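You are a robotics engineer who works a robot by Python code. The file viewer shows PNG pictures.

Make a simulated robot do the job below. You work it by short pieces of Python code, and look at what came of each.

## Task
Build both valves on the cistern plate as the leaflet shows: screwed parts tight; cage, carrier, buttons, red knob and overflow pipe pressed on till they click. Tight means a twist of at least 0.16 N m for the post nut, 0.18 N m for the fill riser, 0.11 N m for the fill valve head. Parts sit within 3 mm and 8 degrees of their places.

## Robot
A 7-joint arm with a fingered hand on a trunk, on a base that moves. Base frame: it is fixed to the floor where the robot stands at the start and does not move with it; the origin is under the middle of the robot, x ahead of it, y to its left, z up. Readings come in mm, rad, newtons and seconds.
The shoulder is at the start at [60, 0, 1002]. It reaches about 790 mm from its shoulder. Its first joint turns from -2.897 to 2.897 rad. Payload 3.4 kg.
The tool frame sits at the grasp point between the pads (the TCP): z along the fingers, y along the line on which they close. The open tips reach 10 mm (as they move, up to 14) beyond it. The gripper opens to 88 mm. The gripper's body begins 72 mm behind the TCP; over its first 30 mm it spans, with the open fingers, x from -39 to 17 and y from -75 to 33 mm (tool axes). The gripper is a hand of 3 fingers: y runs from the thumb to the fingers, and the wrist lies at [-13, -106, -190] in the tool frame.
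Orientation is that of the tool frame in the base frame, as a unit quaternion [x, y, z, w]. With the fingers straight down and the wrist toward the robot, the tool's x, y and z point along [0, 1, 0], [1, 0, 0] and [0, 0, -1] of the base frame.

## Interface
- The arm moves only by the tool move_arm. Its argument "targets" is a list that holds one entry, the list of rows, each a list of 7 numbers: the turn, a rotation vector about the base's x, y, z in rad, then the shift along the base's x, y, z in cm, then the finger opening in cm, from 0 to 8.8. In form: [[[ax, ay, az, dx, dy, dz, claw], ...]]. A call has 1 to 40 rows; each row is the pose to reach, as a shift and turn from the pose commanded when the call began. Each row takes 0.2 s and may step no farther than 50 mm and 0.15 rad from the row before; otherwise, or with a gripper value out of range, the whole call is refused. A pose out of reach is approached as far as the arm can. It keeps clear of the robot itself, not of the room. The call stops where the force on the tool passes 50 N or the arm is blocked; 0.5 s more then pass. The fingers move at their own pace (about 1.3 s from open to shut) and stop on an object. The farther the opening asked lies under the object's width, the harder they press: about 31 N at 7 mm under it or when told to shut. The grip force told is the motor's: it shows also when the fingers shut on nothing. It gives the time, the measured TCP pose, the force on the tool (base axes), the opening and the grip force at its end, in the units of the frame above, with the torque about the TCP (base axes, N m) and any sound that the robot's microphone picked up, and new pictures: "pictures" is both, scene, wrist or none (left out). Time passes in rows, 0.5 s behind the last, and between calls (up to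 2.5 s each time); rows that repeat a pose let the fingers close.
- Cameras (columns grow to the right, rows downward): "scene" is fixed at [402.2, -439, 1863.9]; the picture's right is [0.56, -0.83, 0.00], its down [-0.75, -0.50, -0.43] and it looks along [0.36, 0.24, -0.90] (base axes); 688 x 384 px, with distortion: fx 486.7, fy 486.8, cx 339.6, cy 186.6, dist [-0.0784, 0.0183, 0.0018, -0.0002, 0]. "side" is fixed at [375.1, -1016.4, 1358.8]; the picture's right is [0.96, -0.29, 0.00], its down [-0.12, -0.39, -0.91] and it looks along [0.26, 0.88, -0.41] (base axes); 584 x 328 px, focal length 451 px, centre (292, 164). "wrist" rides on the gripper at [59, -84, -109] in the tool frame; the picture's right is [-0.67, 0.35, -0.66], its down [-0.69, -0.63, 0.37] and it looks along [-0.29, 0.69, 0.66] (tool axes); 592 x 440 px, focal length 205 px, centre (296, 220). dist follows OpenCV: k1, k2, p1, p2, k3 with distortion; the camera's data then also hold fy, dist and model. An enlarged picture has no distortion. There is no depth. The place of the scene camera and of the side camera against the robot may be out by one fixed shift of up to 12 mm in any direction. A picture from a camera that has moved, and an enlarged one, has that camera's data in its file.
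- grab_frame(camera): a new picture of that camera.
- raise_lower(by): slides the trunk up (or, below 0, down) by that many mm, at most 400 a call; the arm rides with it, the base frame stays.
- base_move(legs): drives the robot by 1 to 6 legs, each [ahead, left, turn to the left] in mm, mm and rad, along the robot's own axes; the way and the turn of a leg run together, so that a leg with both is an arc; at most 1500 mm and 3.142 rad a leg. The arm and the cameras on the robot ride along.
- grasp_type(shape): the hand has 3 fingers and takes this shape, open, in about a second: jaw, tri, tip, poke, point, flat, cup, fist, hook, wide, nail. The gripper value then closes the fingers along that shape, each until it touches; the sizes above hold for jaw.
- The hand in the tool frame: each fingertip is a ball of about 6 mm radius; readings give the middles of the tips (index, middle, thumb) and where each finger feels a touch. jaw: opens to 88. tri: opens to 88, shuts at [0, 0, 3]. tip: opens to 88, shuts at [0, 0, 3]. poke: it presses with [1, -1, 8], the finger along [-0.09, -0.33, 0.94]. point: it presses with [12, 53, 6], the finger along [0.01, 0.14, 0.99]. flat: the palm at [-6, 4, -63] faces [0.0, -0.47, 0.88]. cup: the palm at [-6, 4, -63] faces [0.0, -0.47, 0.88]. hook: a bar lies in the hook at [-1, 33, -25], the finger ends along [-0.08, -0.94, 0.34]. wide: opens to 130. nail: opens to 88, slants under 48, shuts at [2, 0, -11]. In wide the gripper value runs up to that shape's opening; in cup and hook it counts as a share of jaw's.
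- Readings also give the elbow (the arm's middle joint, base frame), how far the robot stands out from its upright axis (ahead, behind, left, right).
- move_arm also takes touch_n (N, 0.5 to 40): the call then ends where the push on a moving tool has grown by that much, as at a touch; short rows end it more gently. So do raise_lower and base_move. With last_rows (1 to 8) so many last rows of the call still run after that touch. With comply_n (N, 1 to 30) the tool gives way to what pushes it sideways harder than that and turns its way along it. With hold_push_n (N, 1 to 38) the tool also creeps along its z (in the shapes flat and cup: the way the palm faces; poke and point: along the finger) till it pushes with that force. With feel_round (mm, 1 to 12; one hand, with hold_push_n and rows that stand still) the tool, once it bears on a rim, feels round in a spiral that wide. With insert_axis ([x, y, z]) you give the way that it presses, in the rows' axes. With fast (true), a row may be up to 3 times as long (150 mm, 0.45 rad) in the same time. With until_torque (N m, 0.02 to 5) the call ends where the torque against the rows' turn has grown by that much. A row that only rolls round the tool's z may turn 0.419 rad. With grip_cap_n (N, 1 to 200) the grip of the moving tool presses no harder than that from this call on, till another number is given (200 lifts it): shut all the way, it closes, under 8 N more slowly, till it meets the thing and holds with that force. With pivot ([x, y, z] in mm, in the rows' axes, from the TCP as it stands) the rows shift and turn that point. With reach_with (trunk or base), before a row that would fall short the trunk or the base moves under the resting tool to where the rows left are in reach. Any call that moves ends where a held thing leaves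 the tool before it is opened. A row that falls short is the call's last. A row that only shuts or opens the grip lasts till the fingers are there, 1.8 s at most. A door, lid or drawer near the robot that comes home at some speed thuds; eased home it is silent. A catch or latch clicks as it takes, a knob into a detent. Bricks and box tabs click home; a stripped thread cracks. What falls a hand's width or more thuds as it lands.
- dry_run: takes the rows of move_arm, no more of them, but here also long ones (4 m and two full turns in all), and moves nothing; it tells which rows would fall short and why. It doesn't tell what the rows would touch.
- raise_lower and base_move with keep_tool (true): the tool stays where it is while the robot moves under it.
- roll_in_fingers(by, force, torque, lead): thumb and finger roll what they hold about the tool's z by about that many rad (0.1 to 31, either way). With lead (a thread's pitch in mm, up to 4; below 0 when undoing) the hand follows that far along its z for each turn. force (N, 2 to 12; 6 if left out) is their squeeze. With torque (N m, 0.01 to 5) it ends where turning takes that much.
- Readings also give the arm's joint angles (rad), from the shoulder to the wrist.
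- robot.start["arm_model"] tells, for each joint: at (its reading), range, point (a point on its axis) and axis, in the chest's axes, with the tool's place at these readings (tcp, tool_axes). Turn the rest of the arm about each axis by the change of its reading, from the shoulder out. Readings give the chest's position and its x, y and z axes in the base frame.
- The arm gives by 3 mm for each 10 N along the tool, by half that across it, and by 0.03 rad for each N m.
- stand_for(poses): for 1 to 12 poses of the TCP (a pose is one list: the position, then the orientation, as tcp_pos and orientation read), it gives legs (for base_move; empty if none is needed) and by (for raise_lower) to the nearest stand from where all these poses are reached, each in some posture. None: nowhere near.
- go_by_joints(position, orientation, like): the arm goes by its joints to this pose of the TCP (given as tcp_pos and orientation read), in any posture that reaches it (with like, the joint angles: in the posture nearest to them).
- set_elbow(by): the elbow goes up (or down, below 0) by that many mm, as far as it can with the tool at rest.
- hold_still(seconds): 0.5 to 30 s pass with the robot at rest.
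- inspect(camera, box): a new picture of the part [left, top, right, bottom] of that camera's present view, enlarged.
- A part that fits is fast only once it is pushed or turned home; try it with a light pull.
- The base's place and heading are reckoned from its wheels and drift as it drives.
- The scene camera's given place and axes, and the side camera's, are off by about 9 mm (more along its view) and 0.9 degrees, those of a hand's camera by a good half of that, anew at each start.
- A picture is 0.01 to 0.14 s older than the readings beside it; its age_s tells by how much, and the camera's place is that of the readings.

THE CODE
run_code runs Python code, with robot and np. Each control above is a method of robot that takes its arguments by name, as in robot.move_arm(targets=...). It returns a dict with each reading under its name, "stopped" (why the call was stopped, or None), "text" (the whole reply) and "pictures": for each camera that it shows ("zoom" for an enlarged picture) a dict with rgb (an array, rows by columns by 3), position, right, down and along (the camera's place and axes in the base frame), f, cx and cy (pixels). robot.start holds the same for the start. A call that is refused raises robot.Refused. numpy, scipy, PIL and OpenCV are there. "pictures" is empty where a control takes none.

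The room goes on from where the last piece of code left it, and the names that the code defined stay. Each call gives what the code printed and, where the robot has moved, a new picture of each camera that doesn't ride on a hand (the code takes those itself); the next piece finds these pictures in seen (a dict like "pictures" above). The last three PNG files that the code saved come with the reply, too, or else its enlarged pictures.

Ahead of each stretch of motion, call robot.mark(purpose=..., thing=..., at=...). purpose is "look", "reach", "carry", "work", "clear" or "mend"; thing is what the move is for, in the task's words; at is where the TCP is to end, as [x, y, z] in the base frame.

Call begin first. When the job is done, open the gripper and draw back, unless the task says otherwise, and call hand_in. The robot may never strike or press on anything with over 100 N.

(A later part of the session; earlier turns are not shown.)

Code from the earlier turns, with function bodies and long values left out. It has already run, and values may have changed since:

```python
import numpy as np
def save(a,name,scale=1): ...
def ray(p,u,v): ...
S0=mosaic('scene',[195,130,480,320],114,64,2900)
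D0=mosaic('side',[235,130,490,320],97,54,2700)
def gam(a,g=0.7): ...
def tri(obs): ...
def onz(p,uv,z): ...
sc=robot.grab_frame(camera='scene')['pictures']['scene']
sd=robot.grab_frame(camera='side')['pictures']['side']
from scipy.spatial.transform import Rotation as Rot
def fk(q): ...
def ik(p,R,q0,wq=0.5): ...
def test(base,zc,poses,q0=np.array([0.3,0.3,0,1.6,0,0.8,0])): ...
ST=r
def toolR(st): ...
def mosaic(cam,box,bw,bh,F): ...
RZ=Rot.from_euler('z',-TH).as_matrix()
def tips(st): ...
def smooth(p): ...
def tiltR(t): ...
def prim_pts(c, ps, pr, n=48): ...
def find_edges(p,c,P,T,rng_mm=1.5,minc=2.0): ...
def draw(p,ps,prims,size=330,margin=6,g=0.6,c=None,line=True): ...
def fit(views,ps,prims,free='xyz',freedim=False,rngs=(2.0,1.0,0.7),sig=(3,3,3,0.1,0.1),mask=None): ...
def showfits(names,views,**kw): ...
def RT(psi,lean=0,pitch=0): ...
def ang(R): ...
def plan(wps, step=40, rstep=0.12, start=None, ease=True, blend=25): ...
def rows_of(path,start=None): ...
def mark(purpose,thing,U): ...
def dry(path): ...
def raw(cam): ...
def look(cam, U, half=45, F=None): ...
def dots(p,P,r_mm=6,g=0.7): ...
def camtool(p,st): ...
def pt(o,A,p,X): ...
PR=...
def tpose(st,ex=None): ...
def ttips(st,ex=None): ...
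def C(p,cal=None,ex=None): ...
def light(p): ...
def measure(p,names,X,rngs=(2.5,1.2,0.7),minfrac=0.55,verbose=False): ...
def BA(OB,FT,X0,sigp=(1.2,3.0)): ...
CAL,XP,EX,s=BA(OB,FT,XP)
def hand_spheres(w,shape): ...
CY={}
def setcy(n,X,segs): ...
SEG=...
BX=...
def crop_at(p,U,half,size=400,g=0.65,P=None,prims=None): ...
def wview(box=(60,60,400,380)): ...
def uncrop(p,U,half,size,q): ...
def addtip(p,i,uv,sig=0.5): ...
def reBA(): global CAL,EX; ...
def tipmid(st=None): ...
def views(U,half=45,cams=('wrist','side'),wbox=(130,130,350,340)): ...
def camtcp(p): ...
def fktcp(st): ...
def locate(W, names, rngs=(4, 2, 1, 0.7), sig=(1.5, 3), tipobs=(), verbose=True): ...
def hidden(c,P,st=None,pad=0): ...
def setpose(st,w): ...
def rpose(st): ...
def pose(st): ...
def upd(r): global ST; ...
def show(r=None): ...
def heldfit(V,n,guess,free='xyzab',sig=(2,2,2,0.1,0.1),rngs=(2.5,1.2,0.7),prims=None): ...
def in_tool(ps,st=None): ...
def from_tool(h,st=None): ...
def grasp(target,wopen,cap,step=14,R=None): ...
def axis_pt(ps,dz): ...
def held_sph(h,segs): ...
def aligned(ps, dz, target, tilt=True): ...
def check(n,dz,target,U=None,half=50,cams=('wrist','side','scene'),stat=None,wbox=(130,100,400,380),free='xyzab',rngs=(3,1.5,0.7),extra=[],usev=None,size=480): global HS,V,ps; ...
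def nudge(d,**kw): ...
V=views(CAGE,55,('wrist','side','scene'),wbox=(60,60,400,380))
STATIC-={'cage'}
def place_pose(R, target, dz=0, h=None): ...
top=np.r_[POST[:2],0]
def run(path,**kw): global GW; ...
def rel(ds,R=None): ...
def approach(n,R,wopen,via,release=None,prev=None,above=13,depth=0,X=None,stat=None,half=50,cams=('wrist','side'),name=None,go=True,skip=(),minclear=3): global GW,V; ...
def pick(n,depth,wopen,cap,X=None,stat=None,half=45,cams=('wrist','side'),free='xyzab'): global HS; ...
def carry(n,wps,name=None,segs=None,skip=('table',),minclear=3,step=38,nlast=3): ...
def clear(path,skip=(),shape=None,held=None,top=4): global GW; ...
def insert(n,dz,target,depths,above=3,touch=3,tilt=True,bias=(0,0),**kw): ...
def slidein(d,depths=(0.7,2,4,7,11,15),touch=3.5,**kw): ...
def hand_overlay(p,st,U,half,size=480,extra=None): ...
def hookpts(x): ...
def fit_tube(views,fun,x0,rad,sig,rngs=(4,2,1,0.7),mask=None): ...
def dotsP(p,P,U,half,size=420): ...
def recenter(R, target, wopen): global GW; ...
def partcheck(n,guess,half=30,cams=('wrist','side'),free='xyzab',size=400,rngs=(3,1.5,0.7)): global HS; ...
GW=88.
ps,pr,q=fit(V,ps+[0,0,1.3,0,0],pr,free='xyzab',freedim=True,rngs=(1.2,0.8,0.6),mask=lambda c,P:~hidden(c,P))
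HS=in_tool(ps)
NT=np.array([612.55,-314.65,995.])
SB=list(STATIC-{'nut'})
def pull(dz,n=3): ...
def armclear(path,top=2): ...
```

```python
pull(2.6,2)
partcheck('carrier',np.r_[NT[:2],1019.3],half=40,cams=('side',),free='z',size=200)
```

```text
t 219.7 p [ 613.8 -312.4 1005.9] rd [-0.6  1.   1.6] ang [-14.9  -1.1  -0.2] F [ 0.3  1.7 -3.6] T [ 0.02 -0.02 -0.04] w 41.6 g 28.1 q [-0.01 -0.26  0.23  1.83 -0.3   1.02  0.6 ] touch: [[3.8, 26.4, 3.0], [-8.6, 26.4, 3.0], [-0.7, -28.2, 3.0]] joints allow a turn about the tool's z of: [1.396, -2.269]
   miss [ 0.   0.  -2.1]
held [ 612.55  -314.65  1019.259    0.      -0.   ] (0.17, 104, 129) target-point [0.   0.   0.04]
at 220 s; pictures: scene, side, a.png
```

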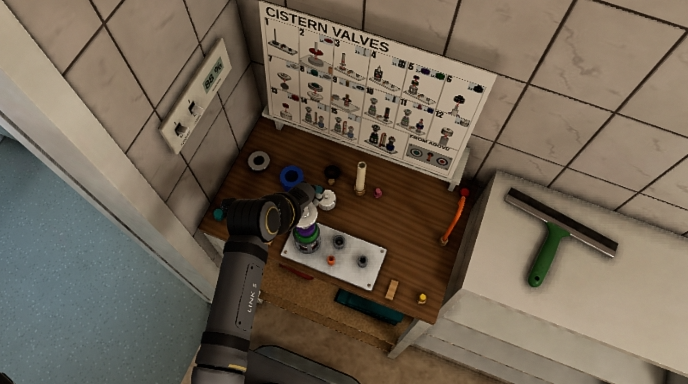

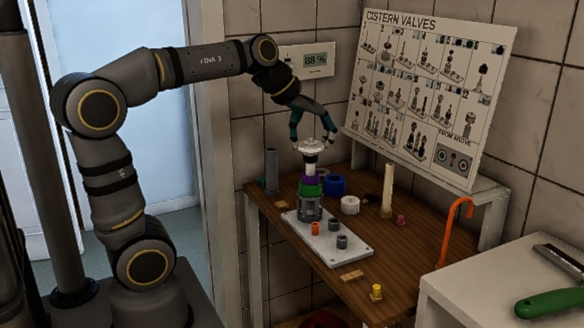

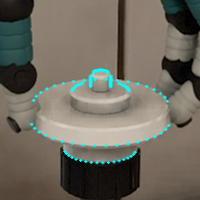

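```python
def realarm():
    J=fk(np.array(ST['joint angles']))[2]@(RZ@np.array(ST['chest axes']).T).T+RZ@np.array(ST['chest position']); return J[3].round(),J[5].round(),armclear([pose(ST)+(GW,)])[0]
STATIC.add('carrier'); STATIC.discard('nut')
p,R=pose(ST); Rk=RT(22)
via=[(p+[0,0,35],),([690,-215,1020],RT(15),66),([745,-140,925],Rk,64)]
GW=68.; b=plan(via+[(XP['chrome']+[0,0,20],Rk,64)]); print(armclear(b)); GW=0
approach('chrome',Rk,64,via,release=68,prev='carrier',name='chrome ring button',cams=('wrist','side','scene'),half=50,above=16)
print(ST['fingertips'],realarm())
```

```text
([(41, 'panel', 11), (43, 'carrier', 12)], array([-0.26,  0.53,  0.25,  1.38, -0.28,  0.61,  0.24]), np.float64(0.0))
[(5.1, 'carrier', 'thumbtip', 0), (6.0, 'shelf', 'mid', 10), (9.3, 'leaf1', 'mid', 9), (12.7, 'chrome', 'thumbtip', 12)] 13
t 221.6 p [ 613.6 -312.6 1005.9] rd [-0.6  1.1  1.5] ang [-14.9  -1.   -0.3] F [ 0.1  0.5 -0. ] T [-0.02 -0.01  0.  ] w 68.1 g 0.0 q [-0.01 -0.27  0.23  1.83 -0.3   1.01  0.6 ] joints allow a turn about the tool's z of: [1.396, -2.269]
   miss [-0.2 -0.2 -0.1]
t 225.4 p [ 754.9 -124.8  853.8] rd [ 1.3  0.1 -1.4] ang [21.7 -0.3  0. ] F [-0.1 -0.2  0.4] T [-0.01  0.02 -0.02] w 64.3 g 0.1 q [-0.27  0.53  0.24  1.38 -0.29  0.61  0.25] joints allow a turn about the tool's z of: [1.222, -1.222]
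   miss [-0.5 -0.2  1.9]
locate [ 0.3 -0.5 -0.4  0.   0.1  0.3] inl 103 103 med 0.08 ['blue', 'chrome']
tips [[788.3, -106.6, 849.8], [719.5, -140.2, 850.7]] part [ 755.4 -124.6  833. ]
[[5.1, 37.6, 3.6], [-9.5, 37.7, 3.3], [-0.6, -38.7, 2.7]] (array([ 396., -325., 1109.]), array([ 662., -175., 1043.]), [(41, 'panel', 0), (44, 'carrier', 0)])
at 225 s; pictures: scene, side, a.png
```

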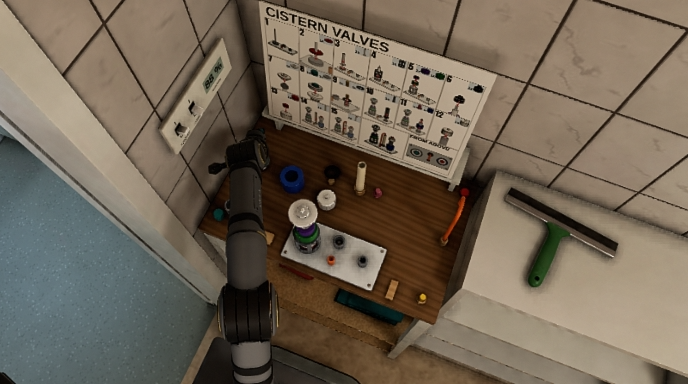

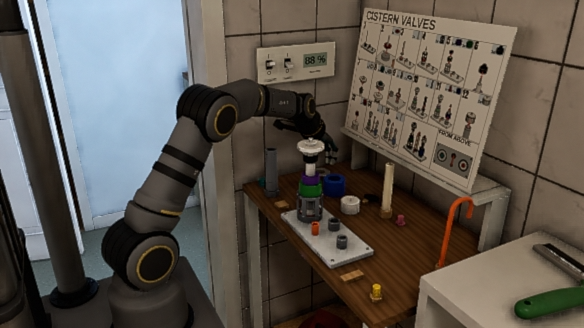

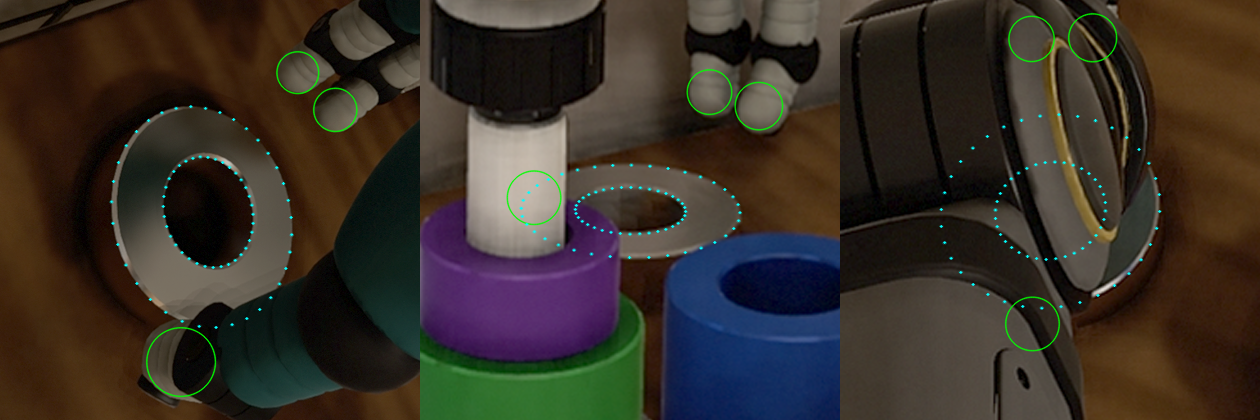

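```python
pick('chrome',4.4,62,20,stat=['blue'],cams=('wrist','side'),free='xyz')
p,R=pose(ST); R2=RT(-15); BOSS=np.r_[NT[:2],1019.3-8]; e=place_pose(R2,BOSS+[0,0,12.3+9])
wps=[(p+[-3,-3,40],),([722,-165,930],RT(20)),([670,-250,1045],RT(5)),(e+[3,8,20],R2),(e,)]
print(armclear(plan(wps)))
if ST['grasp_force']>5 and carry('chrome',wps,'chrome ring button',nlast=3):
    SB=list(STATIC-{'carrier'})
    check('chrome',-12.3,BOSS,U=BOSS+[0,0,5],half=42,wbox=(60,60,400,380),size=480,extra=['carrier'],rngs=(2.5,1.2,0.7),stat=SB)
```

```text
shift [  0.1   2.2 -21.8]
t 228.0 p [ 756.7 -122.7  832.1] rd [ 0.1 -0.5  0.9] ang [21.6 -0.3  0.2] F [ 0.2 -0.1 -0.1] T [0.03 0.01 0.02] w 40.7 g 19.9 q [-0.28  0.56  0.22  1.4  -0.3   0.56  0.27] touch: [[3.8, 24.1, 2.9], [-8.7, 24.9, 3.1], [-1.5, -25.7, 3.0]] joints allow a turn about the tool's z of: [1.396, -1.222]
   miss [1.7 0.  0. ]
locate [-0.1 -0.6  0.2 -0.  -0.  -0. ] inl 19 19 med 0.04 ['blue']
held [ 757.18  -125.306  833.304   -0.       0.   ] (0.16, 98, 127) target-point [-1.82  0.67 -0.35]
in tool [-2.2 -0.2 -1. ] [-0.006 -0.003 -1.   ] [[4.9, 26.9, 3.3], [-10.4, 27.7, 2.6], [-0.5, -29.4, 2.9]]
([(41, 'panel', 0), (43, 'carrier', 0)], array([-0.04, -0.26,  0.19,  1.74, -0.28,  1.09,  0.57]), np.float64(0.0))
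[(11.9, 'wallL2', 'cam', 0), (16.9, 'shelf', 'mid', 2), (21.1, 'carrier', 'held', 9), (21.9, 'wallL', 'cam', 0)] 13 [(11.9, 'wallL2', 'cam', 0), (14.8, 'carrier', 'thumbtip', 12)]
t 231.9 p [ 611.1 -312.  1032.9] rd [ 0.6  0.4 -1.4] ang [-14.8   0.3   0.4] F [ 0.7 -0.1 -0.6] T [-0.02  0.01  0.  ] w 39.4 g 20.1 q [-0.04 -0.26  0.19  1.74 -0.27  1.09  0.56] touch: [[4.1, 25.2, 3.4], [-9.3, 23.4, 3.9], [0.0, -24.8, 2.9]] joints allow a turn about the tool's z of: [1.396, -2.269]
   miss [-2.2  0.6  1.3]
locate [-0.1 -0.1 -0.8 -1.1  0.3  0.6] inl 675 841 med 0.18 ['blue', 'head', 'over', 'pink', 'post', 'riser', 'sockO', 'sockR', 'stub', 'yellow']
held [ 611.074 -314.052 1033.301    0.03    -0.017] (0.22, 118, 157) target-point [ 1.85 -0.81 -9.71]
at 232 s; pictures: scene, side, a.png
```

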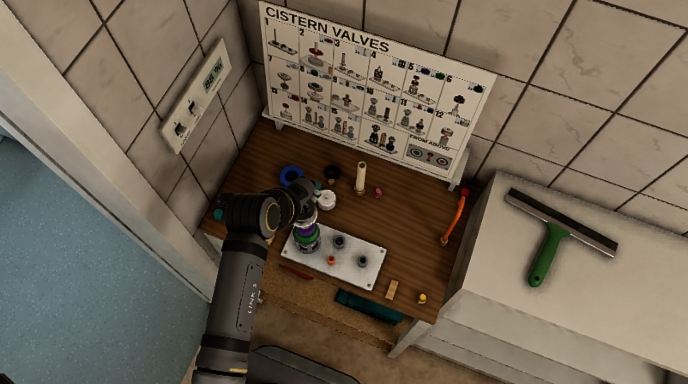

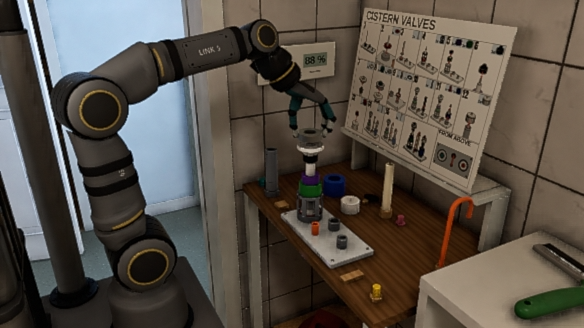

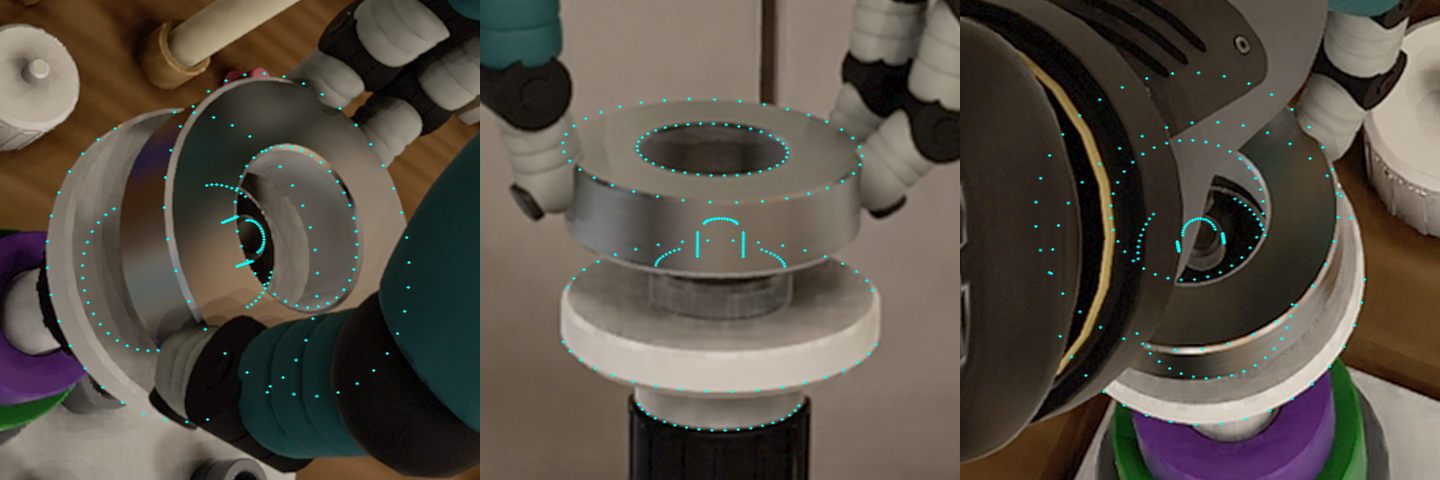

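```python
def refit(n,pr,rngs=(1.2,0.8,0.6),usev=None):
    global ps,HS
    ps,pr,q=fit(V if usev is None else [V[i] for i in usev],ps,pr,free='xyzab',freedim=True,rngs=rngs,mask=lambda c,P:~hidden(c,P)); print(ps.round(3),q,[[round(float(x),1) if not isinstance(x,str) else x for x in a] for a in pr])
    PR[n]=[tuple(a) for a in pr]; HS=in_tool(ps)
refit('chrome',[('c',0,13.1,'all'),('c',0,25.6,'far'),('s',-11,-2,26),('c',-12,25.8,'near')])
print(BOSS-axis_pt(ps,-12))
d=(BOSS-axis_pt(ps,-12))[:2]
insert('chrome',-12,BOSS,(-0.8,0.5,2,3.5,5,6.5),above=2.2,touch=4,bias=-0.25*d)
check('chrome',-12,BOSS,U=BOSS,half=42,wbox=(60,60,400,380),size=420,rngs=(2,1.2,0.7),stat=SB)
```

```text
code17:15: RuntimeWarning: invalid value encountered in arccos
  _,z0,z1,r=pr; h=np.arccos(min(r/D,0.99)); m=max(6,n//3)
[ 611.066 -314.73  1033.639    0.014   -0.008] (0.1, 177, 204) [['c', 0.0, 13.5, 'all'], ['c', 0.0, 25.0, 'far'], ['s', -11.0, -2.0, 25.0], ['c', -13.8, 25.8, 'near']]
[  1.65092744  -0.01743062 -10.34082153]
t 234.0 p [ 614.3 -311.7 1019.1] rd [-1.9  0.3  0.2] ang [-14.9   0.2  -0.5] F [-2.9 -0.6  0.9] T [0.03 0.03 0.01] w 38.7 g 19.7 q [-0.04 -0.26  0.2   1.79 -0.29  1.04  0.59] touch: [[3.8, 24.2, 2.9], [-9.0, 24.6, 2.8], [-0.5, -25.3, 2.9]] joints allow a turn about the tool's z of: [1.396, -2.269] stopped in row 8: the force on the tool changed by as much as was asked; the commanded pose now lies on the row's line, as far along as the tool got
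   miss [2.1 0.2 3. ]
locate [-0.6 -0.1  0.9 -1.8  0.7  2.6] inl 692 847 med 0.18 ['blue', 'head', 'over', 'pink', 'post', 'riser', 'sockO', 'sockR', 'stub', 'yellow']
held [ 613.448 -314.367 1021.53     0.005    0.007] (0.13, 164, 196) target-point [-0.84 -0.2   1.77]
at 234 s; pictures: scene, side, a.png
```

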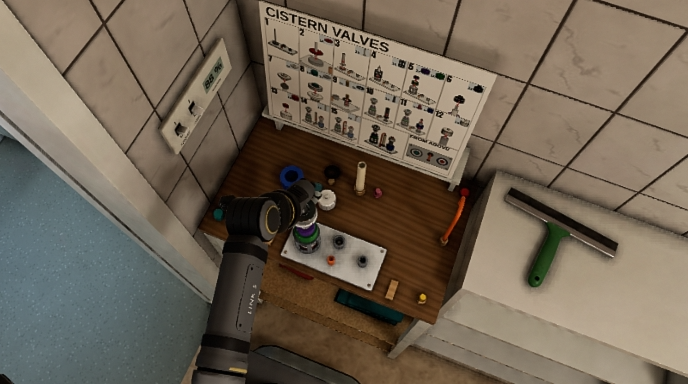

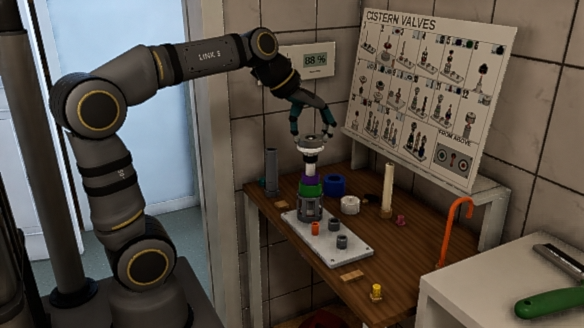

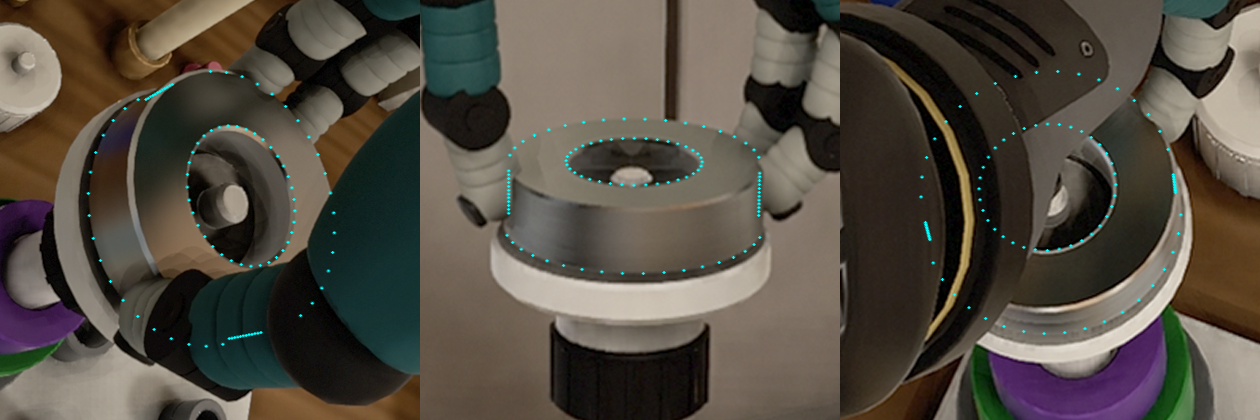

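```python
mark('work','chrome ring button',pose(ST)[0]+[0,0,-2])
def press(dz,dxy=(0,0),touch=20,cap=28,st=1.5):
    n=int(np.ceil(dz/st)); return run(rel([(dxy[0]*min(1,k/2),dxy[1]*min(1,k/2),-dz*k/n) for k in range(1,n+1)]),touch_n=touch,grip_cap_n=cap)
r=press(7,(-1.3,-0.2))
if 'snap' not in r['text']: r=press(4.5,touch=12)
check('chrome',-13.8,np.r_[NT[:2],1006],U=BOSS,half=42,wbox=(60,60,400,380),size=420,rngs=(2,1.2,0.7),stat=SB,cams=('wrist','side'))
```

```text
t 235.5 p [ 612.2 -311.5 1018.1] rd [ 0.7 -0.3  0.6] ang [-14.8   0.3  -0.9] F [ 0.6  1.9 12.3] T [0.05 0.02 0.05] w 36.5 g 27.9 q [-0.04 -0.28  0.2   1.81 -0.29  1.03  0.59] touch: [[5.4, 24.4, 2.7], [-9.2, 24.5, 2.5], [-1.4, -23.9, 1.6]] joints allow a turn about the tool's z of: [1.396, -2.269] heard: snap
   miss [-0.8  0.3  6. ]
locate [ 0.5 -0.6 -0.2  0.1  2.8  1.7] inl 674 858 med 0.19 ['blue', 'head', 'over', 'pink', 'post', 'riser', 'sockO', 'sockR', 'stub', 'yellow']
held [ 612.437 -314.16  1019.858   -0.018   -0.011] (0.21, 95, 148) target-point [-0.14 -0.64 -0.06]
at 236 s; pictures: scene, side, a.png
```

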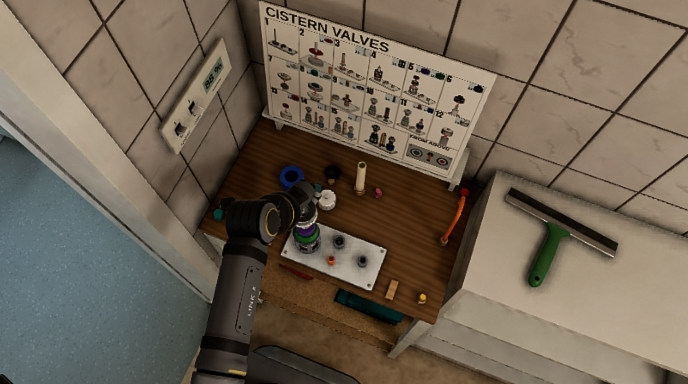

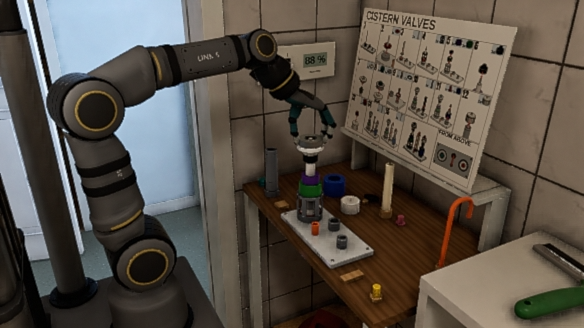

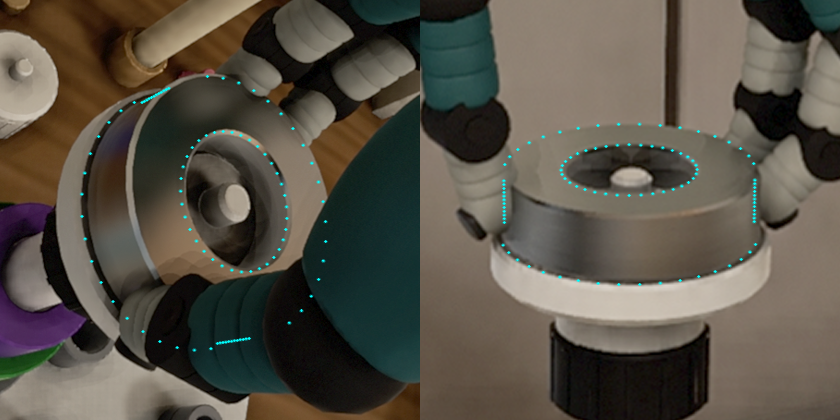

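```python
pull(8.8)
partcheck('chrome',np.r_[NT[:2],1019.9],half=40,cams=('side',),free='z',size=200)
XP['chrome']=np.r_[NT[:2],1019.9]; SEG['chrome']=[(26,-14,0)]; setcy('chrome',XP['chrome'],SEG['chrome'])
def Cd(p,cam):
    q=dict(p); q['cam']=cam; c=C(q)
    if 'dist' in p: c['dist']=p['dist']; c['fy']=p['fy']
    return c
csc,csd=Cd(sc,'scene'),Cd(sd,'side')
for n,a,b in [('tile1',(385,278),(660,287)),('tile2',(261,58),(652,81)),('tile3',(552,258),(789,265)),('panelBL',(441,385),(646,214)),('panelTL',(399,318),(642,121)),('frame@tile',(315,385),(578,298)),('frame@tile2',(157,188),(563,92))]:
    X,e=tri([(csc,np.array(a)/2.5),(csd,np.array(b)/2.5)]); print(n,X.round(1),np.round(e,1))
print('table FL',tri([(C(S0),np.array((32,535))/.9),(C(D0),np.array((40,295))/.9)])[0].round(1))
for q in [(280,1015),(305,960),(137,965)]: print(onz(C(S0),np.array(q)/0.9,0).round())
cs=C(S0)
for q in [(8,590),(100,395),(255,115)]:
    d=ray(cs,*(np.array(q)/0.9)); print(q,[(cs['position']+d*(v-cs['position'][1])/d[1]).round() for v in (-66,-55)])
```

```text
t 236.6 p [ 612.8 -311.4 1018.5] rd [ 1.  -1.4  0.1] ang [-14.6   0.1  -0.3] F [ 0.1  2.3 -2.4] T [0.01 0.06 0.08] w 36.3 g 27.8 q [-0.04 -0.27  0.2   1.8  -0.29  1.04  0.58] touch: [[4.1, 23.4, 3.1], [-8.4, 23.7, 3.3], [0.2, -25.1, 1.9]] joints allow a turn about the tool's z of: [1.396, -2.269]
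   miss [ 0.6  0.1 -8.4]
held [ 612.55 -314.65 1020.29   -0.     -0.  ] (0.18, 48, 83) target-point [ 0.    0.   -0.39]
tile1 [724.2 124.9 932.1] [16.4 16.4]
tile2 [ 748.   163.5 1170.4] [23.8 23.8]
tile3 [784.9 -45.4 991.8] [0.2 0.2]
panelBL [ 609.4  -64.4 1074.6] [0.2 0.2]
panelTL [ 611.2  -60.5 1163.6] [0.3 0.3]
frame@tile [609.9 121.  935.6] [9.1 9.1]
frame@tile2 [ 630.9  172.7 1161.6] [13.1 13.1]
table FL [551.3 -67.1 818.6]
[482. -57.   0.]
[522. -56.   0.]
[475.  52.   0.]
(8, 590) [array([527., -66., 810.]), array([532., -55., 784.])]
(100, 395) [array([617., -66., 825.]), array([625., -55., 799.])]
(255, 115) [array([766., -66., 825.]), array([777., -55., 798.])]
at 237 s; pictures: scene, side, a.png
```

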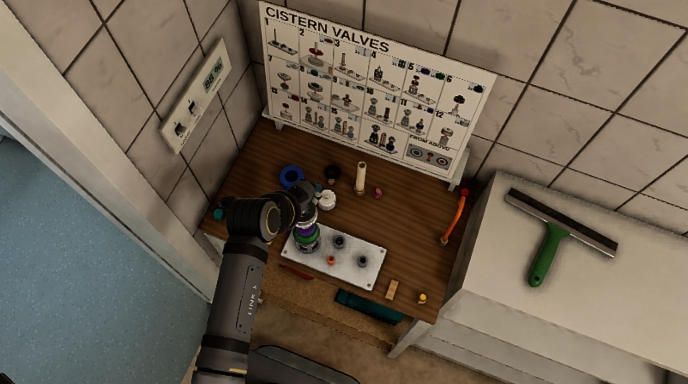

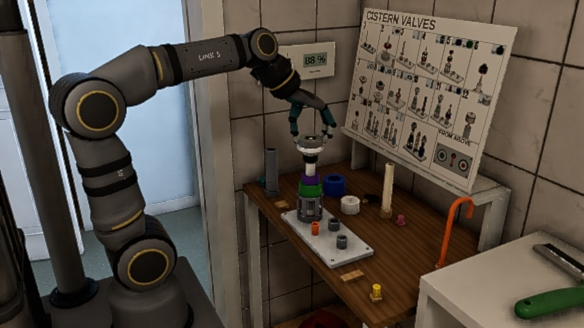

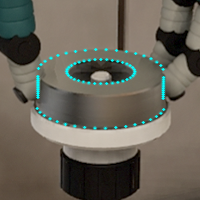

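```python
for n,a,b in [('t',(385,278),(652,81)),('t',(490,113),(789,72)),('t',(315,385),(563,92))]:
    X,e=tri([(csc,np.array(a)/2.5),(csd,np.array(b)/2.5)]); print(n,X.round(1),np.round(e,1))
BX['wallL']=((476,-58,0),(526,60,2200)); BX['wallL2']=((520,-48,0),(910,60,2200)); BX['panel']=((607,-82,1072),(822,-46,1166))
def hand_spheres(w,shape):
    S=[]; h=w/2
    def cap(a,b,ra,rb,name):
        n=int(np.linalg.norm(np.subtract(b,a))/5)+2
        for t in np.linspace(0,1,n): S.append((name,*(np.array(a)*(1-t)+np.array(b)*t),ra*(1-t)+rb*t))
    tt=(0.5,-h-6,3); ip=(2,-h*0.75-15.5,-15); mc=(5,-h*0.25-33,-48)
    cap(tt,ip,6.5,8,'thumbtip'); cap(ip,mc,8,10.5,'thumb'); cap(mc,(3,-36,-78),13,16,'thumb')
    xi=0 if shape in('tip','nail') else 5; di=(xi+3,h*0.85+14,-9); pi=(11,h*0.45+23,-33)
    cap((xi,h+6,3),di,5.8,6.8,'indextip'); cap(di,pi,6.8,7.5,'index'); cap(pi,(4,16,-70),7.5,8.5,'index')
    if shape in('tip','nail'):
        cap((-7,-3,-42),(-11,4,-27),6,7,'mid'); cap((-11,4,-27),(-17,30,-27),7,8,'mid'); cap((-17,30,-27),(-15,21,-68),8,9,'mid')
    else:
        dm=(-11,h*0.72+21,-8); pm=(-16,h*0.3+35,-33)
        cap((-9,h+6,3),dm,6,7,'midtip'); cap(dm,pm,7,8,'mid'); cap(pm,(-15,18,-70),8,9,'mid')
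    for x in(-19,0): cap((x*0.8,12,-75),(x,-42,-99),12,16,'palm')
    cap((-13,-56,-124),(-13,-106,-190),38,42,'wrist'); cap((-13,-106,-190),(-13,-106,-191),52,52,'wrist')
    cap((62,-88,-113),(68,-98,-123),15,17,'cam'); cap((60,-92,-120),(15,-65,-128),9,9,'cam')
    return [s[0] for s in S],np.array([s[1:4] for s in S],float),np.array([s[4] for s in S])
def clear1(p,R,w_,shape,skip=(),top=2):
    nm,P,r=hand_spheres(w_,shape); P=P@R.T+p; res=[]
    for n in list(CY)+list(BX):
        if n in skip: continue
        if n in CY: d=np.min([np.hypot(np.clip(np.hypot(P[:,0]-u,P[:,1]-v)-rr,0,None),np.clip(np.maximum(a-P[:,2],P[:,2]-b),0,None)) for u,v,rr,a,b in CY[n]],0)-r
        else: d=np.linalg.norm(np.clip(np.maximum(np.array(BX[n][0])-P,P-np.array(BX[n][1])),0,None),axis=1)-r
        res.append((round(float(d.min()),1),n,nm[d.argmin()]))
    return sorted(res)[:top]
TEAL=XP['teal']; out=[]
for a in range(-30,181,6):
    for ln in (-30,-20,-12,-6,0,6,12):
        Rp=RT(a,ln); c_=clear1(TEAL+[0,0,-5]-Rp@[0,0,3],Rp,34,'tip',skip=('teal','table')); out.append((c_[0][0],a,ln,c_))
for o in sorted(out)[::-1][:10]: print(o)
print([o for o in sorted(out)[::-1] if abs(o[2])<=6][:5])
```

```text
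t [ 621.7  -58.7 1199.2] [1.6 1.6]
t [ 773.4  -53.6 1196.1] [3.1 3.1]
t [ 535.3  -55.8 1195.6] [0.1 0.1]
(17.1, 162, -6, [(17.1, 'riser', 'palm'), (20.0, 'panel', 'wrist')])
(13.7, 156, 0, [(13.7, 'panel', 'wrist'), (15.1, 'wallL2', 'mid')])
(13.7, 156, -6, [(13.7, 'riser', 'thumb'), (18.0, 'wallL2', 'mid')])
(13.1, 150, 0, [(13.1, 'wallL2', 'mid'), (18.1, 'riser', 'thumb')])
(12.2, 180, -12, [(12.2, 'panel', 'wrist'), (12.9, 'riser', 'palm')])
(12.0, 168, -6, [(12.0, 'panel', 'wrist'), (19.3, 'riser', 'palm')])
(11.7, 174, -12, [(11.7, 'riser', 'palm'), (20.2, 'panel', 'wrist')])
(11.4, 144, 0, [(11.4, 'wallL2', 'mid'), (14.3, 'riser', 'thumb')])
(10.4, 150, 6, [(10.4, 'wallL2', 'mid'), (10.6, 'panel', 'wrist')])
(10.1, 138, 0, [(10.1, 'wallL2', 'mid'), (10.5, 'riser', 'thumb')])
[(17.1, 162, -6, [(17.1, 'riser', 'palm'), (20.0, 'panel', 'wrist')]), (13.7, 156, 0, [(13.7, 'panel', 'wrist'), (15.1, 'wallL2', 'mid')]), (13.7, 156, -6, [(13.7, 'riser', 'thumb'), (18.0, 'wallL2', 'mid')]), (13.1, 150, 0, [(13.1, 'wallL2', 'mid'), (18.1, 'riser', 'thumb')]), (12.0, 168, -6, [(12.0, 'panel', 'wrist'), (19.3, 'riser', 'palm')])]
at 237 s; pictures: none, as the robot has not moved
```

```python
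def dark_line(p,y,x0,x1):
    row=p['rgb'][y-3:y+4,x0:x1].astype(float).mean((0,2)); w_=np.clip((np.median(row)+row.min())/2-row,0,None); return x0+(w_*np.arange(len(row))).sum()/w_.sum()
def vline(obs):
    A=[];b=[]
    for p,y,x0,x1 in obs:
        c=C(p); x=dark_line(p,y,x0,x1); d=ray(c,x,y); n=np.array([-d[1],d[0]]); n/=np.linalg.norm(n); A.append(n); b.append(n@c['position'][:2])
    A=np.array(A); b=np.array(b); X=np.linalg.lstsq(A,b,rcond=None)[0]; return X.round(1),(A@X-b).round(2)
print(vline([(S0,320,15,65),(S0,400,65,110),(D0,40,150,200),(D0,90,150,200)]))
print(vline([(S0,30,225,270),(S0,90,245,290),(D0,40,455,500),(D0,150,455,500)]))
print([o for o in sorted(out)[::-1] if o[1]<100][:8])
Dz=mosaic('scene',[120,130,260,330],114,64,2900); save(gam(Dz['rgb']),'a.png',0.7)
```

```text
(array([624.8, -53.3]), array([ 0.13, -0.13,  0.11, -0.11]))
(array([775.9, -55.7]), array([ 0.01, -0.01,  0.2 , -0.2 ]))
[(9.2, 42, -12, [(9.2, 'wallL2', 'index'), (9.5, 'riser', 'wrist')]), (8.5, 36, -12, [(8.5, 'wallL', 'cam'), (10.5, 'wallL2', 'index')]), (7.6, 78, -30, [(7.6, 'wallL2', 'index'), (9.6, 'riser', 'thumbtip')]), (6.0, 42, -20, [(6.0, 'wallL2', 'index'), (13.7, 'wallL', 'cam')]), (5.6, 72, -30, [(5.6, 'wallL2', 'index'), (11.0, 'riser', 'thumbtip')]), (5.4, 60, -20, [(5.4, 'wallL2', 'index'), (9.4, 'riser', 'wrist')]), (5.4, 48, -20, [(5.4, 'wallL2', 'index'), (18.1, 'riser', 'thumbtip')]), (5.3, 84, -30, [(5.3, 'riser', 'wrist'), (9.9, 'wallL2', 'index')])]
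at 237 s; pictures: a.png
```

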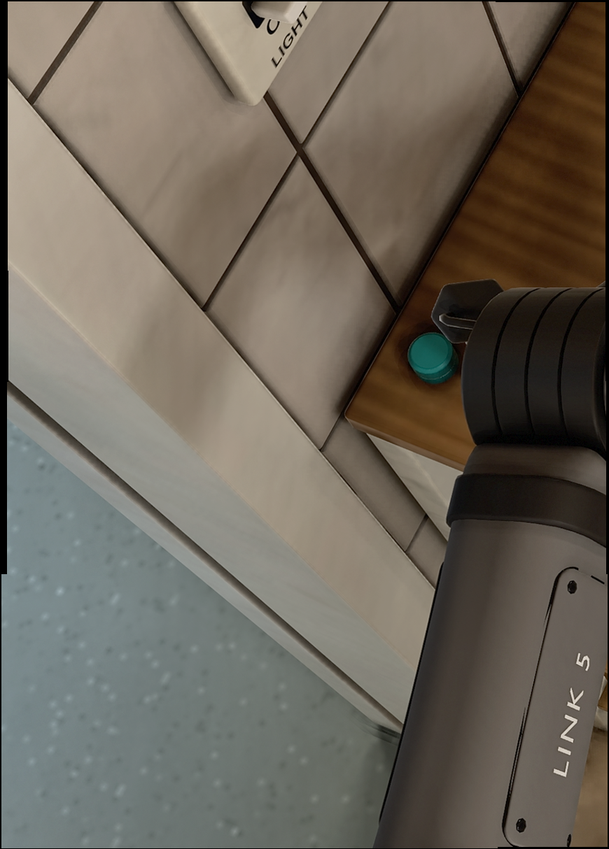

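```python
BX['wallL']=((476,-62,0),(530,60,2200)); BX['wallL2']=((520,-55,0),(910,60,2200)); BX['panel']=((607,-66,1072),(822,-46,1166)); BX['switch']=((622,-84,1110),(700,-46,1145))
out=[]
for a in range(144,181,4):
    for ln in (-12,-9,-6,-3,0):
        Rp=RT(a,ln); c_=clear1(TEAL+[0,0,-5]-Rp@[0,0,3],Rp,34,'tip',skip=('teal','table'),top=3); out.append((c_[0][0],a,ln,c_))
for o in sorted(out)[::-1][:4]: print(o)
Rt_=RT(162,-6); p,R=pose(ST); gw=GW; GW=64.
pre=TEAL+[0,0,13]-Rt_@[0,0,3]
b1=plan([(p+[0,0,30],),([625,-290,1060],RT(20,-2))],blend=15)
GW=86.
b2=plan([([640,-215,1040],RT(100,-6),50),([640,-150,975],RT(150,-6),36),([622,-112,900],Rt_,34),([600,-102,870],),(pre,)],start=b1[-1][:2],rstep=0.135)
print(len(b1),len(b2),clear(b1+b2,shape='tip',top=5),armclear(b1+b2)); 
rows=rows_of(b1+b2); print(robot.dry_run(targets=[rows])['text']); GW=gw
```

```text
(16.5, 176, -9, [(16.5, 'wallL2', 'wrist'), (16.7, 'riser', 'palm'), (21.3, 'panel', 'wrist')])
(16.1, 168, -6, [(16.1, 'wallL2', 'mid'), (19.3, 'riser', 'palm'), (24.4, 'panel', 'wrist')])
(15.8, 172, -9, [(15.8, 'riser', 'palm'), (19.6, 'wallL2', 'mid'), (27.1, 'panel', 'wrist')])
(14.6, 168, -9, [(14.6, 'riser', 'palm'), (17.7, 'wallL2', 'mid'), (33.0, 'panel', 'wrist')])
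8 23 [(10.5, 'teal', 'thumbtip', 30), (11.3, 'chrome', 'indextip', 0), (12.9, 'riser', 'index', 27), (13.4, 'wallL2', 'mid', 30), (16.8, 'carrier', 'thumbtip', 0)] ([(14, 'chrome', 30), (19, 'carrier', 30)], array([-0.04,  0.88,  0.86,  1.03, -0.02,  1.7 , -2.09]), np.float64(0.0))
would fall short: row 26, 27 (row 26: joint 6 at its end (1 is at the shoulder); short by 7.0 mm and 0.07 rad; another posture of the arm reaches the last pose; with reach_with the robot looks for a place from which the rows are in reach)
fingertips at the last pose, as now bent (base frame): [[577.0, 19.0, 853.0], [579.0, 34.0, 855.0], [632.0, 17.0, 854.0]]
at 237 s; pictures: scene, side
```

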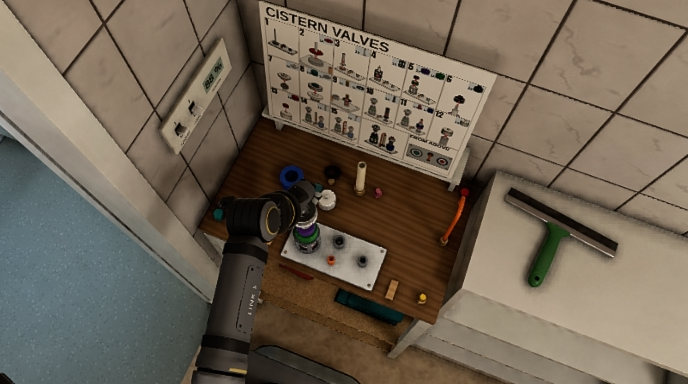

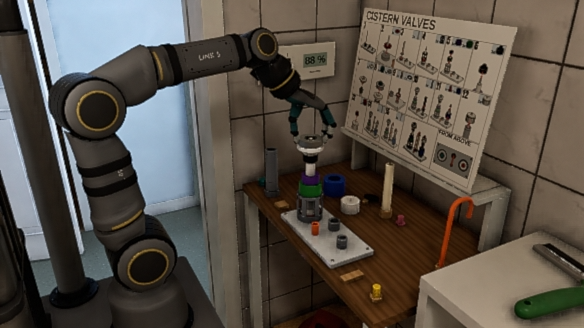

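```python
def armclear(path,top=2,dz=0,full=False):
    q=np.array(ST['joint angles']); A=RZ@np.array(ST['chest axes']).T; o=RZ@np.array(ST['chest position'])+[0,0,dz]; res={}; Q=[]; es=[]
    for k,(p,R,w_) in enumerate(path):
        q,e=ik(A.T@(p-o),A.T@R,q); Q.append(q); es.append(e); J=fk(q)[2]@A.T+o; P=np.linspace(J[3],J[5],16); r=45
        for n in list(CY)+list(BX):
            if n in CY: d=np.min([np.hypot(np.clip(np.hypot(P[:,0]-u,P[:,1]-v)-rr,0,None),np.clip(np.maximum(a-P[:,2],P[:,2]-b),0,None)) for u,v,rr,a,b in CY[n]])-r
            else: d=np.linalg.norm(np.clip(np.maximum(np.array(BX[n][0])-P,P-np.array(BX[n][1])),0,None),axis=1).min()-r
            if n not in res or d<res[n][0]: res[n]=(round(float(d)),k)
    return sorted([(v[0],n,v[1]) for n,v in res.items()])[:top],q.round(2),'max|q|',np.abs(Q).max(0).round(2),round(max(es),1)
Rt_=RT(168,-7); pre=TEAL+[0,0,13]-Rt_@[0,0,3]; gw=GW; GW=86.
for dz in (80,130):
    b2=plan([([635,-230,1040],RT(75,-6),50),([640,-150,975],RT(145,-7),36),([622,-112,900],Rt_,34),([600,-102,870],),(pre,)],start=(p+[0,0,dz],R),rstep=0.135)
    print(dz,len(b2),clear(b2,shape='tip',top=5)[:5],armclear(b2,dz=dz))
GW=gw
```

```text
80 28 [(10.5, 'teal', 'thumbtip', 27), (10.7, 'riser', 'index', 24), (14.4, 'switch', 'wrist', 25), (16.6, 'wallL2', 'mid', 27), (17.3, 'panel', 'wrist', 26)] ([(22, 'switch', 25), (25, 'panel', 26)], array([-0.46,  0.84,  0.04,  1.12,  0.46,  1.63, -2.54]), 'max|q|', array([0.46, 0.85, 0.2 , 1.86, 0.71, 1.8 , 2.54]), np.float64(0.0))
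130 28 [(10.5, 'teal', 'thumbtip', 27), (10.7, 'riser', 'index', 24), (14.4, 'switch', 'wrist', 25), (16.6, 'wallL2', 'mid', 27), (17.3, 'panel', 'wrist', 26)] ([(22, 'switch', 25), (25, 'panel', 26)], array([-0.47,  0.92,  0.03,  1.15,  0.46,  1.54, -2.6 ]), 'max|q|', array([0.47, 0.92, 0.23, 1.93, 0.74, 1.69, 2.6 ]), np.float64(0.0))
at 237 s; pictures: none, as the robot has not moved
```

```python
p,R=pose(ST)
mark('clear','chrome ring button',p+[0,0,90]); run([(p,R,64)]); upd(robot.raise_lower(by=90))
mark('reach','teal button',pre); upd(robot.grasp_type(shape='tip')); GW=86.
pre=TEAL+[0,0,15]-Rt_@[0,0,3]
b2=plan([([640,-230,1045],RT(75,-6),50),([660,-150,965],RT(145,-7),36),([652,-120,880],Rt_,34),([615,-103,862],),(pre,)],rstep=0.135,blend=20)
print(len(b2),clear(b2,top=6),armclear(b2)); dry(b2)
```

```text
t 238.0 p [ 613.  -313.5 1020.6] rd [-0.2  0.9  0.5] ang [-14.9   0.1  -0.6] F [ 0.1  0.9 -1.3] T [-0.02  0.05  0.  ] w 65.7 g 0.2 q [-0.04 -0.27  0.2   1.8  -0.29  1.04  0.58] joints allow a turn about the tool's z of: [1.396, -2.269]
   miss [ 0.2 -2.1  2.1]
t 239.7 p [ 613.8 -313.2 1110.9] rd [ 0.6  0.1 -1.2] ang [-14.8   0.1  -0.7] F [-0.4 -0.2  0.4] T [0.   0.02 0.03] w 65.1 g 0.1 q [-0.03 -0.27  0.2   1.8  -0.29  1.04  0.58]
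t 240.6 p [ 613.5 -313.6 1110.8] rd [ 0.6  0.2 -1.2] ang [-14.9   0.1  -0.6] F [0.5 0.5 0.1] T [-0.02 -0.04 -0.02] w 81.8 g 0.0 q [-0.03 -0.27  0.2   1.8  -0.28  1.04  0.58]
28 [(11.8, 'teal', 'indextip', 27), (12.0, 'riser', 'index', 24), (12.6, 'leaf1', 'wrist', 24), (16.6, 'wallL2', 'mid', 27), (17.8, 'panel', 'wrist', 27), (19.6, 'leaf2', 'wrist', 24)] ([(20, 'leaf1', 24), (25, 'panel', 27)], array([-0.46,  0.85,  0.04,  1.13,  0.46,  1.61, -2.56]), 'max|q|', array([0.46, 1.03, 0.2 , 1.86, 0.71, 1.85, 2.56]), np.float64(0.0))
dry: would fall short: row 25, 26, 27, 28 (row 25: joint 6 at its end (1 is at the shoulder); short by 7.0 mm and 1.431 rad; another posture of the arm reaches the last pose; with reach_with the robot looks for a place from which the rows are in reach)
fingertips at the last pose, as now bent (base frame): [[555.0, 23.0, 854.0], [607.0, 25.0, 893.0], [653.0, 23.0, 854.0]]
at 241 s; pictures: scene, side
```

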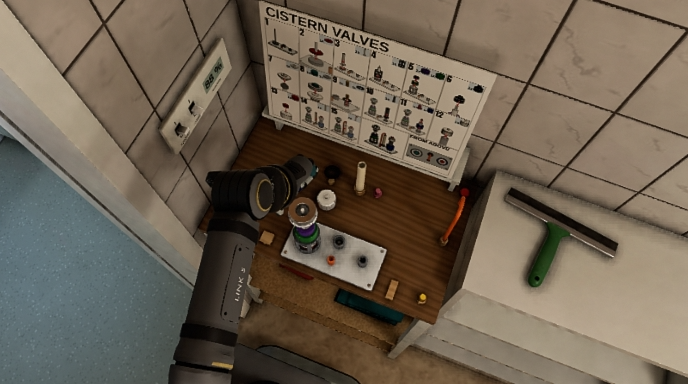

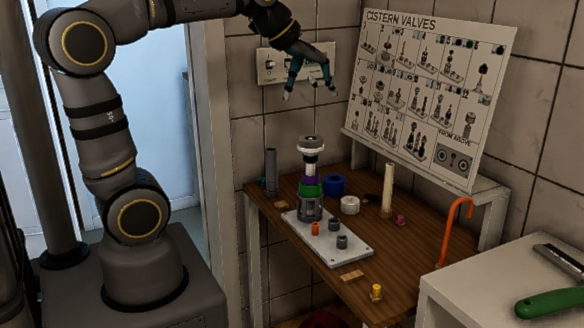

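```python
opts={}
for k,(via) in enumerate([
 [([630,-230,1045],RT(75,-6),50),([632,-140,985],RT(140,-7),36),([632,-118,940],RT(158,-7),34),([622,-108,885],Rt_,34),([600,-101,864],)],
 [([620,-220,1045],RT(75,-6),50),([615,-125,1000],RT(135,-12),36),([610,-108,950],RT(160,-12),34),([600,-102,890],RT(168,-9),34)],
 [([630,-230,1045],RT(75,-6),50),([640,-135,975],RT(135,-7),36),([636,-112,900],RT(155,-7),34),([612,-104,868],Rt_,34)]]):
    b2=plan(via+[(pre,Rt_)],rstep=0.135,blend=15); opts[k]=b2
    print(k,len(b2),clear(b2,top=5),armclear(b2)); print(robot.dry_run(targets=[rows_of(b2)])['text'].split('\n')[0][:200])
```

```text
0 27 [(12.1, 'teal', 'thumbtip', 26), (16.6, 'switch', 'wrist', 24), (16.6, 'wallL2', 'mid', 26), (17.0, 'riser', 'index', 24), (17.5, 'panel', 'wrist', 26)] ([(24, 'switch', 24), (25, 'panel', 25)], array([-0.47,  0.85,  0.02,  1.13,  0.47,  1.61, -2.56]), 'max|q|', array([0.47, 0.89, 0.22, 1.88, 0.71, 1.78, 2.56]), np.float64(0.0))
would fall short: row 25, 26, 27 (row 25: joint 6 at its end (1 is at the shoulder); short by 9.0 mm and 1.187 rad; another posture of the arm reaches the last pose; with reach_with the robot looks fo
1 28 [(11.9, 'switch', 'wrist', 25), (12.1, 'teal', 'thumbtip', 27), (16.6, 'wallL2', 'mid', 27), (17.5, 'riser', 'palm', 27), (17.6, 'panel', 'wrist', 27)] ([(20, 'switch', 25), (25, 'panel', 26)], array([-0.49,  0.85, -0.  ,  1.13,  0.49,  1.62, -2.57]), 'max|q|', array([0.49, 0.85, 0.22, 1.89, 0.73, 1.69, 2.57]), np.float64(0.0))
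would fall short: row 26, 27, 28 (row 26: joint 6, 7 at its end (1 is at the shoulder); short by 4.0 mm and 0.785 rad; another posture of the arm reaches the last pose; with reach_with the robot looks
2 27 [(12.1, 'teal', 'thumbtip', 26), (16.6, 'wallL2', 'mid', 26), (17.7, 'riser', 'palm', 26), (17.8, 'panel', 'wrist', 26), (23.0, 'switch', 'wrist', 25)] ([(25, 'panel', 26), (31, 'switch', 24)], array([-0.47,  0.85,  0.03,  1.13,  0.46,  1.61, -2.56]), 'max|q|', array([0.47, 0.88, 0.22, 1.88, 0.72, 1.68, 2.56]), np.float64(0.0))
would fall short: row 25, 26, 27 (row 25: joint 6 at its end (1 is at the shoulder); short by 6.0 mm and 1.134 rad; another posture of the arm reaches the last pose; with reach_with the robot looks fo
at 241 s; pictures: scene, side
```

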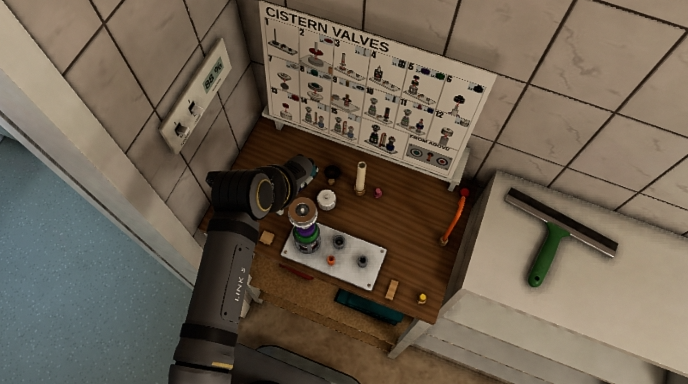

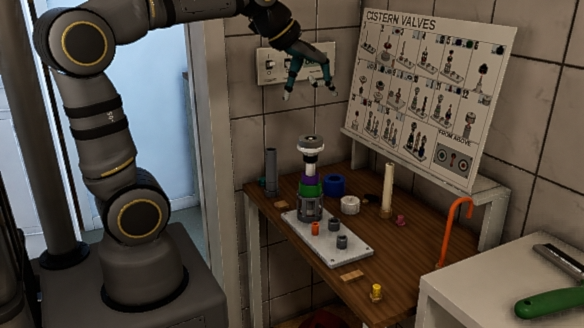

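```python
def rows_of(path,start=None):
    p0,Rr=start or pose(ST); out=[]; prev=np.zeros(3)
    for p,R,w_ in path:
        v=Rot.from_matrix(R@Rr.T).as_rotvec(); n=np.linalg.norm(v)
        if n>1e-6:
            v2=v/n*(n-2*np.pi)
            if np.linalg.norm(v2-prev)<np.linalg.norm(v-prev): v=v2
        prev=v; out.append([float(x) for x in list(RZ.T@v)+list(RZ.T@(p-p0)/10)+[np.clip(w_/10,0,8.8)]])
    return out
b2=opts[2]; print(robot.dry_run(targets=[rows_of(b2)])['text'].split('\n')[0][:200]); rr=np.array(rows_of(b2)); print(np.linalg.norm(np.diff(rr[:,:3],axis=0),axis=1).max())
```

```text
every row is in reach
0.1287169495574653
at 241 s; pictures: scene, side
```

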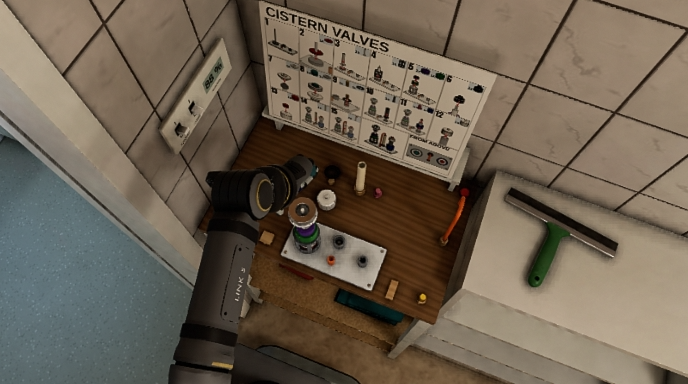

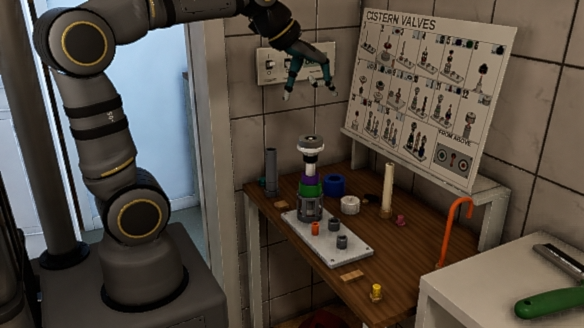

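```python
b=plan([([630,-230,1045],RT(75,-6),50),([640,-135,975],RT(135,-7),36),([638,-120,925],RT(149,-7),34)],rstep=0.135,blend=15)
print(clear(b,top=3)); run(b); print(realarm())
p,R=pose(ST); Sx=look('scene',[p,p+[90,-50,190]],70); Dx=look('side',[p,p+[90,-50,190]],70)
save(np.hstack([hand_overlay(v,ST,p+[40,-20,90],160,600) for v in (Sx,Dx)]),'a.png')
```

```text
[(22.5, 'riser', 'index', 23), (28.5, 'chrome', 'thumbtip', 11), (29.9, 'wallL2', 'mid', 23)]
t 246.6 p [ 636.2 -121.3  923.5] rd [-1.2  2.2  0.7] ang [149.1  -7.2   0.1] F [-0.2  0.1  1.1] T [-0.01  0.    0.  ] w 32.8 g 0.1 q [-0.41  0.77 -0.07  1.05  0.62  1.67 -2.33] joints allow a turn about the tool's z of: [1.92, -0.524]
   miss [-1.8 -1.3 -1.5]
(array([ 433., -294., 1155.]), array([ 722., -182., 1113.]), [(57, 'leaf2', 0), (58, 'switch', 0)])
at 247 s; pictures: scene, side, a.png
```

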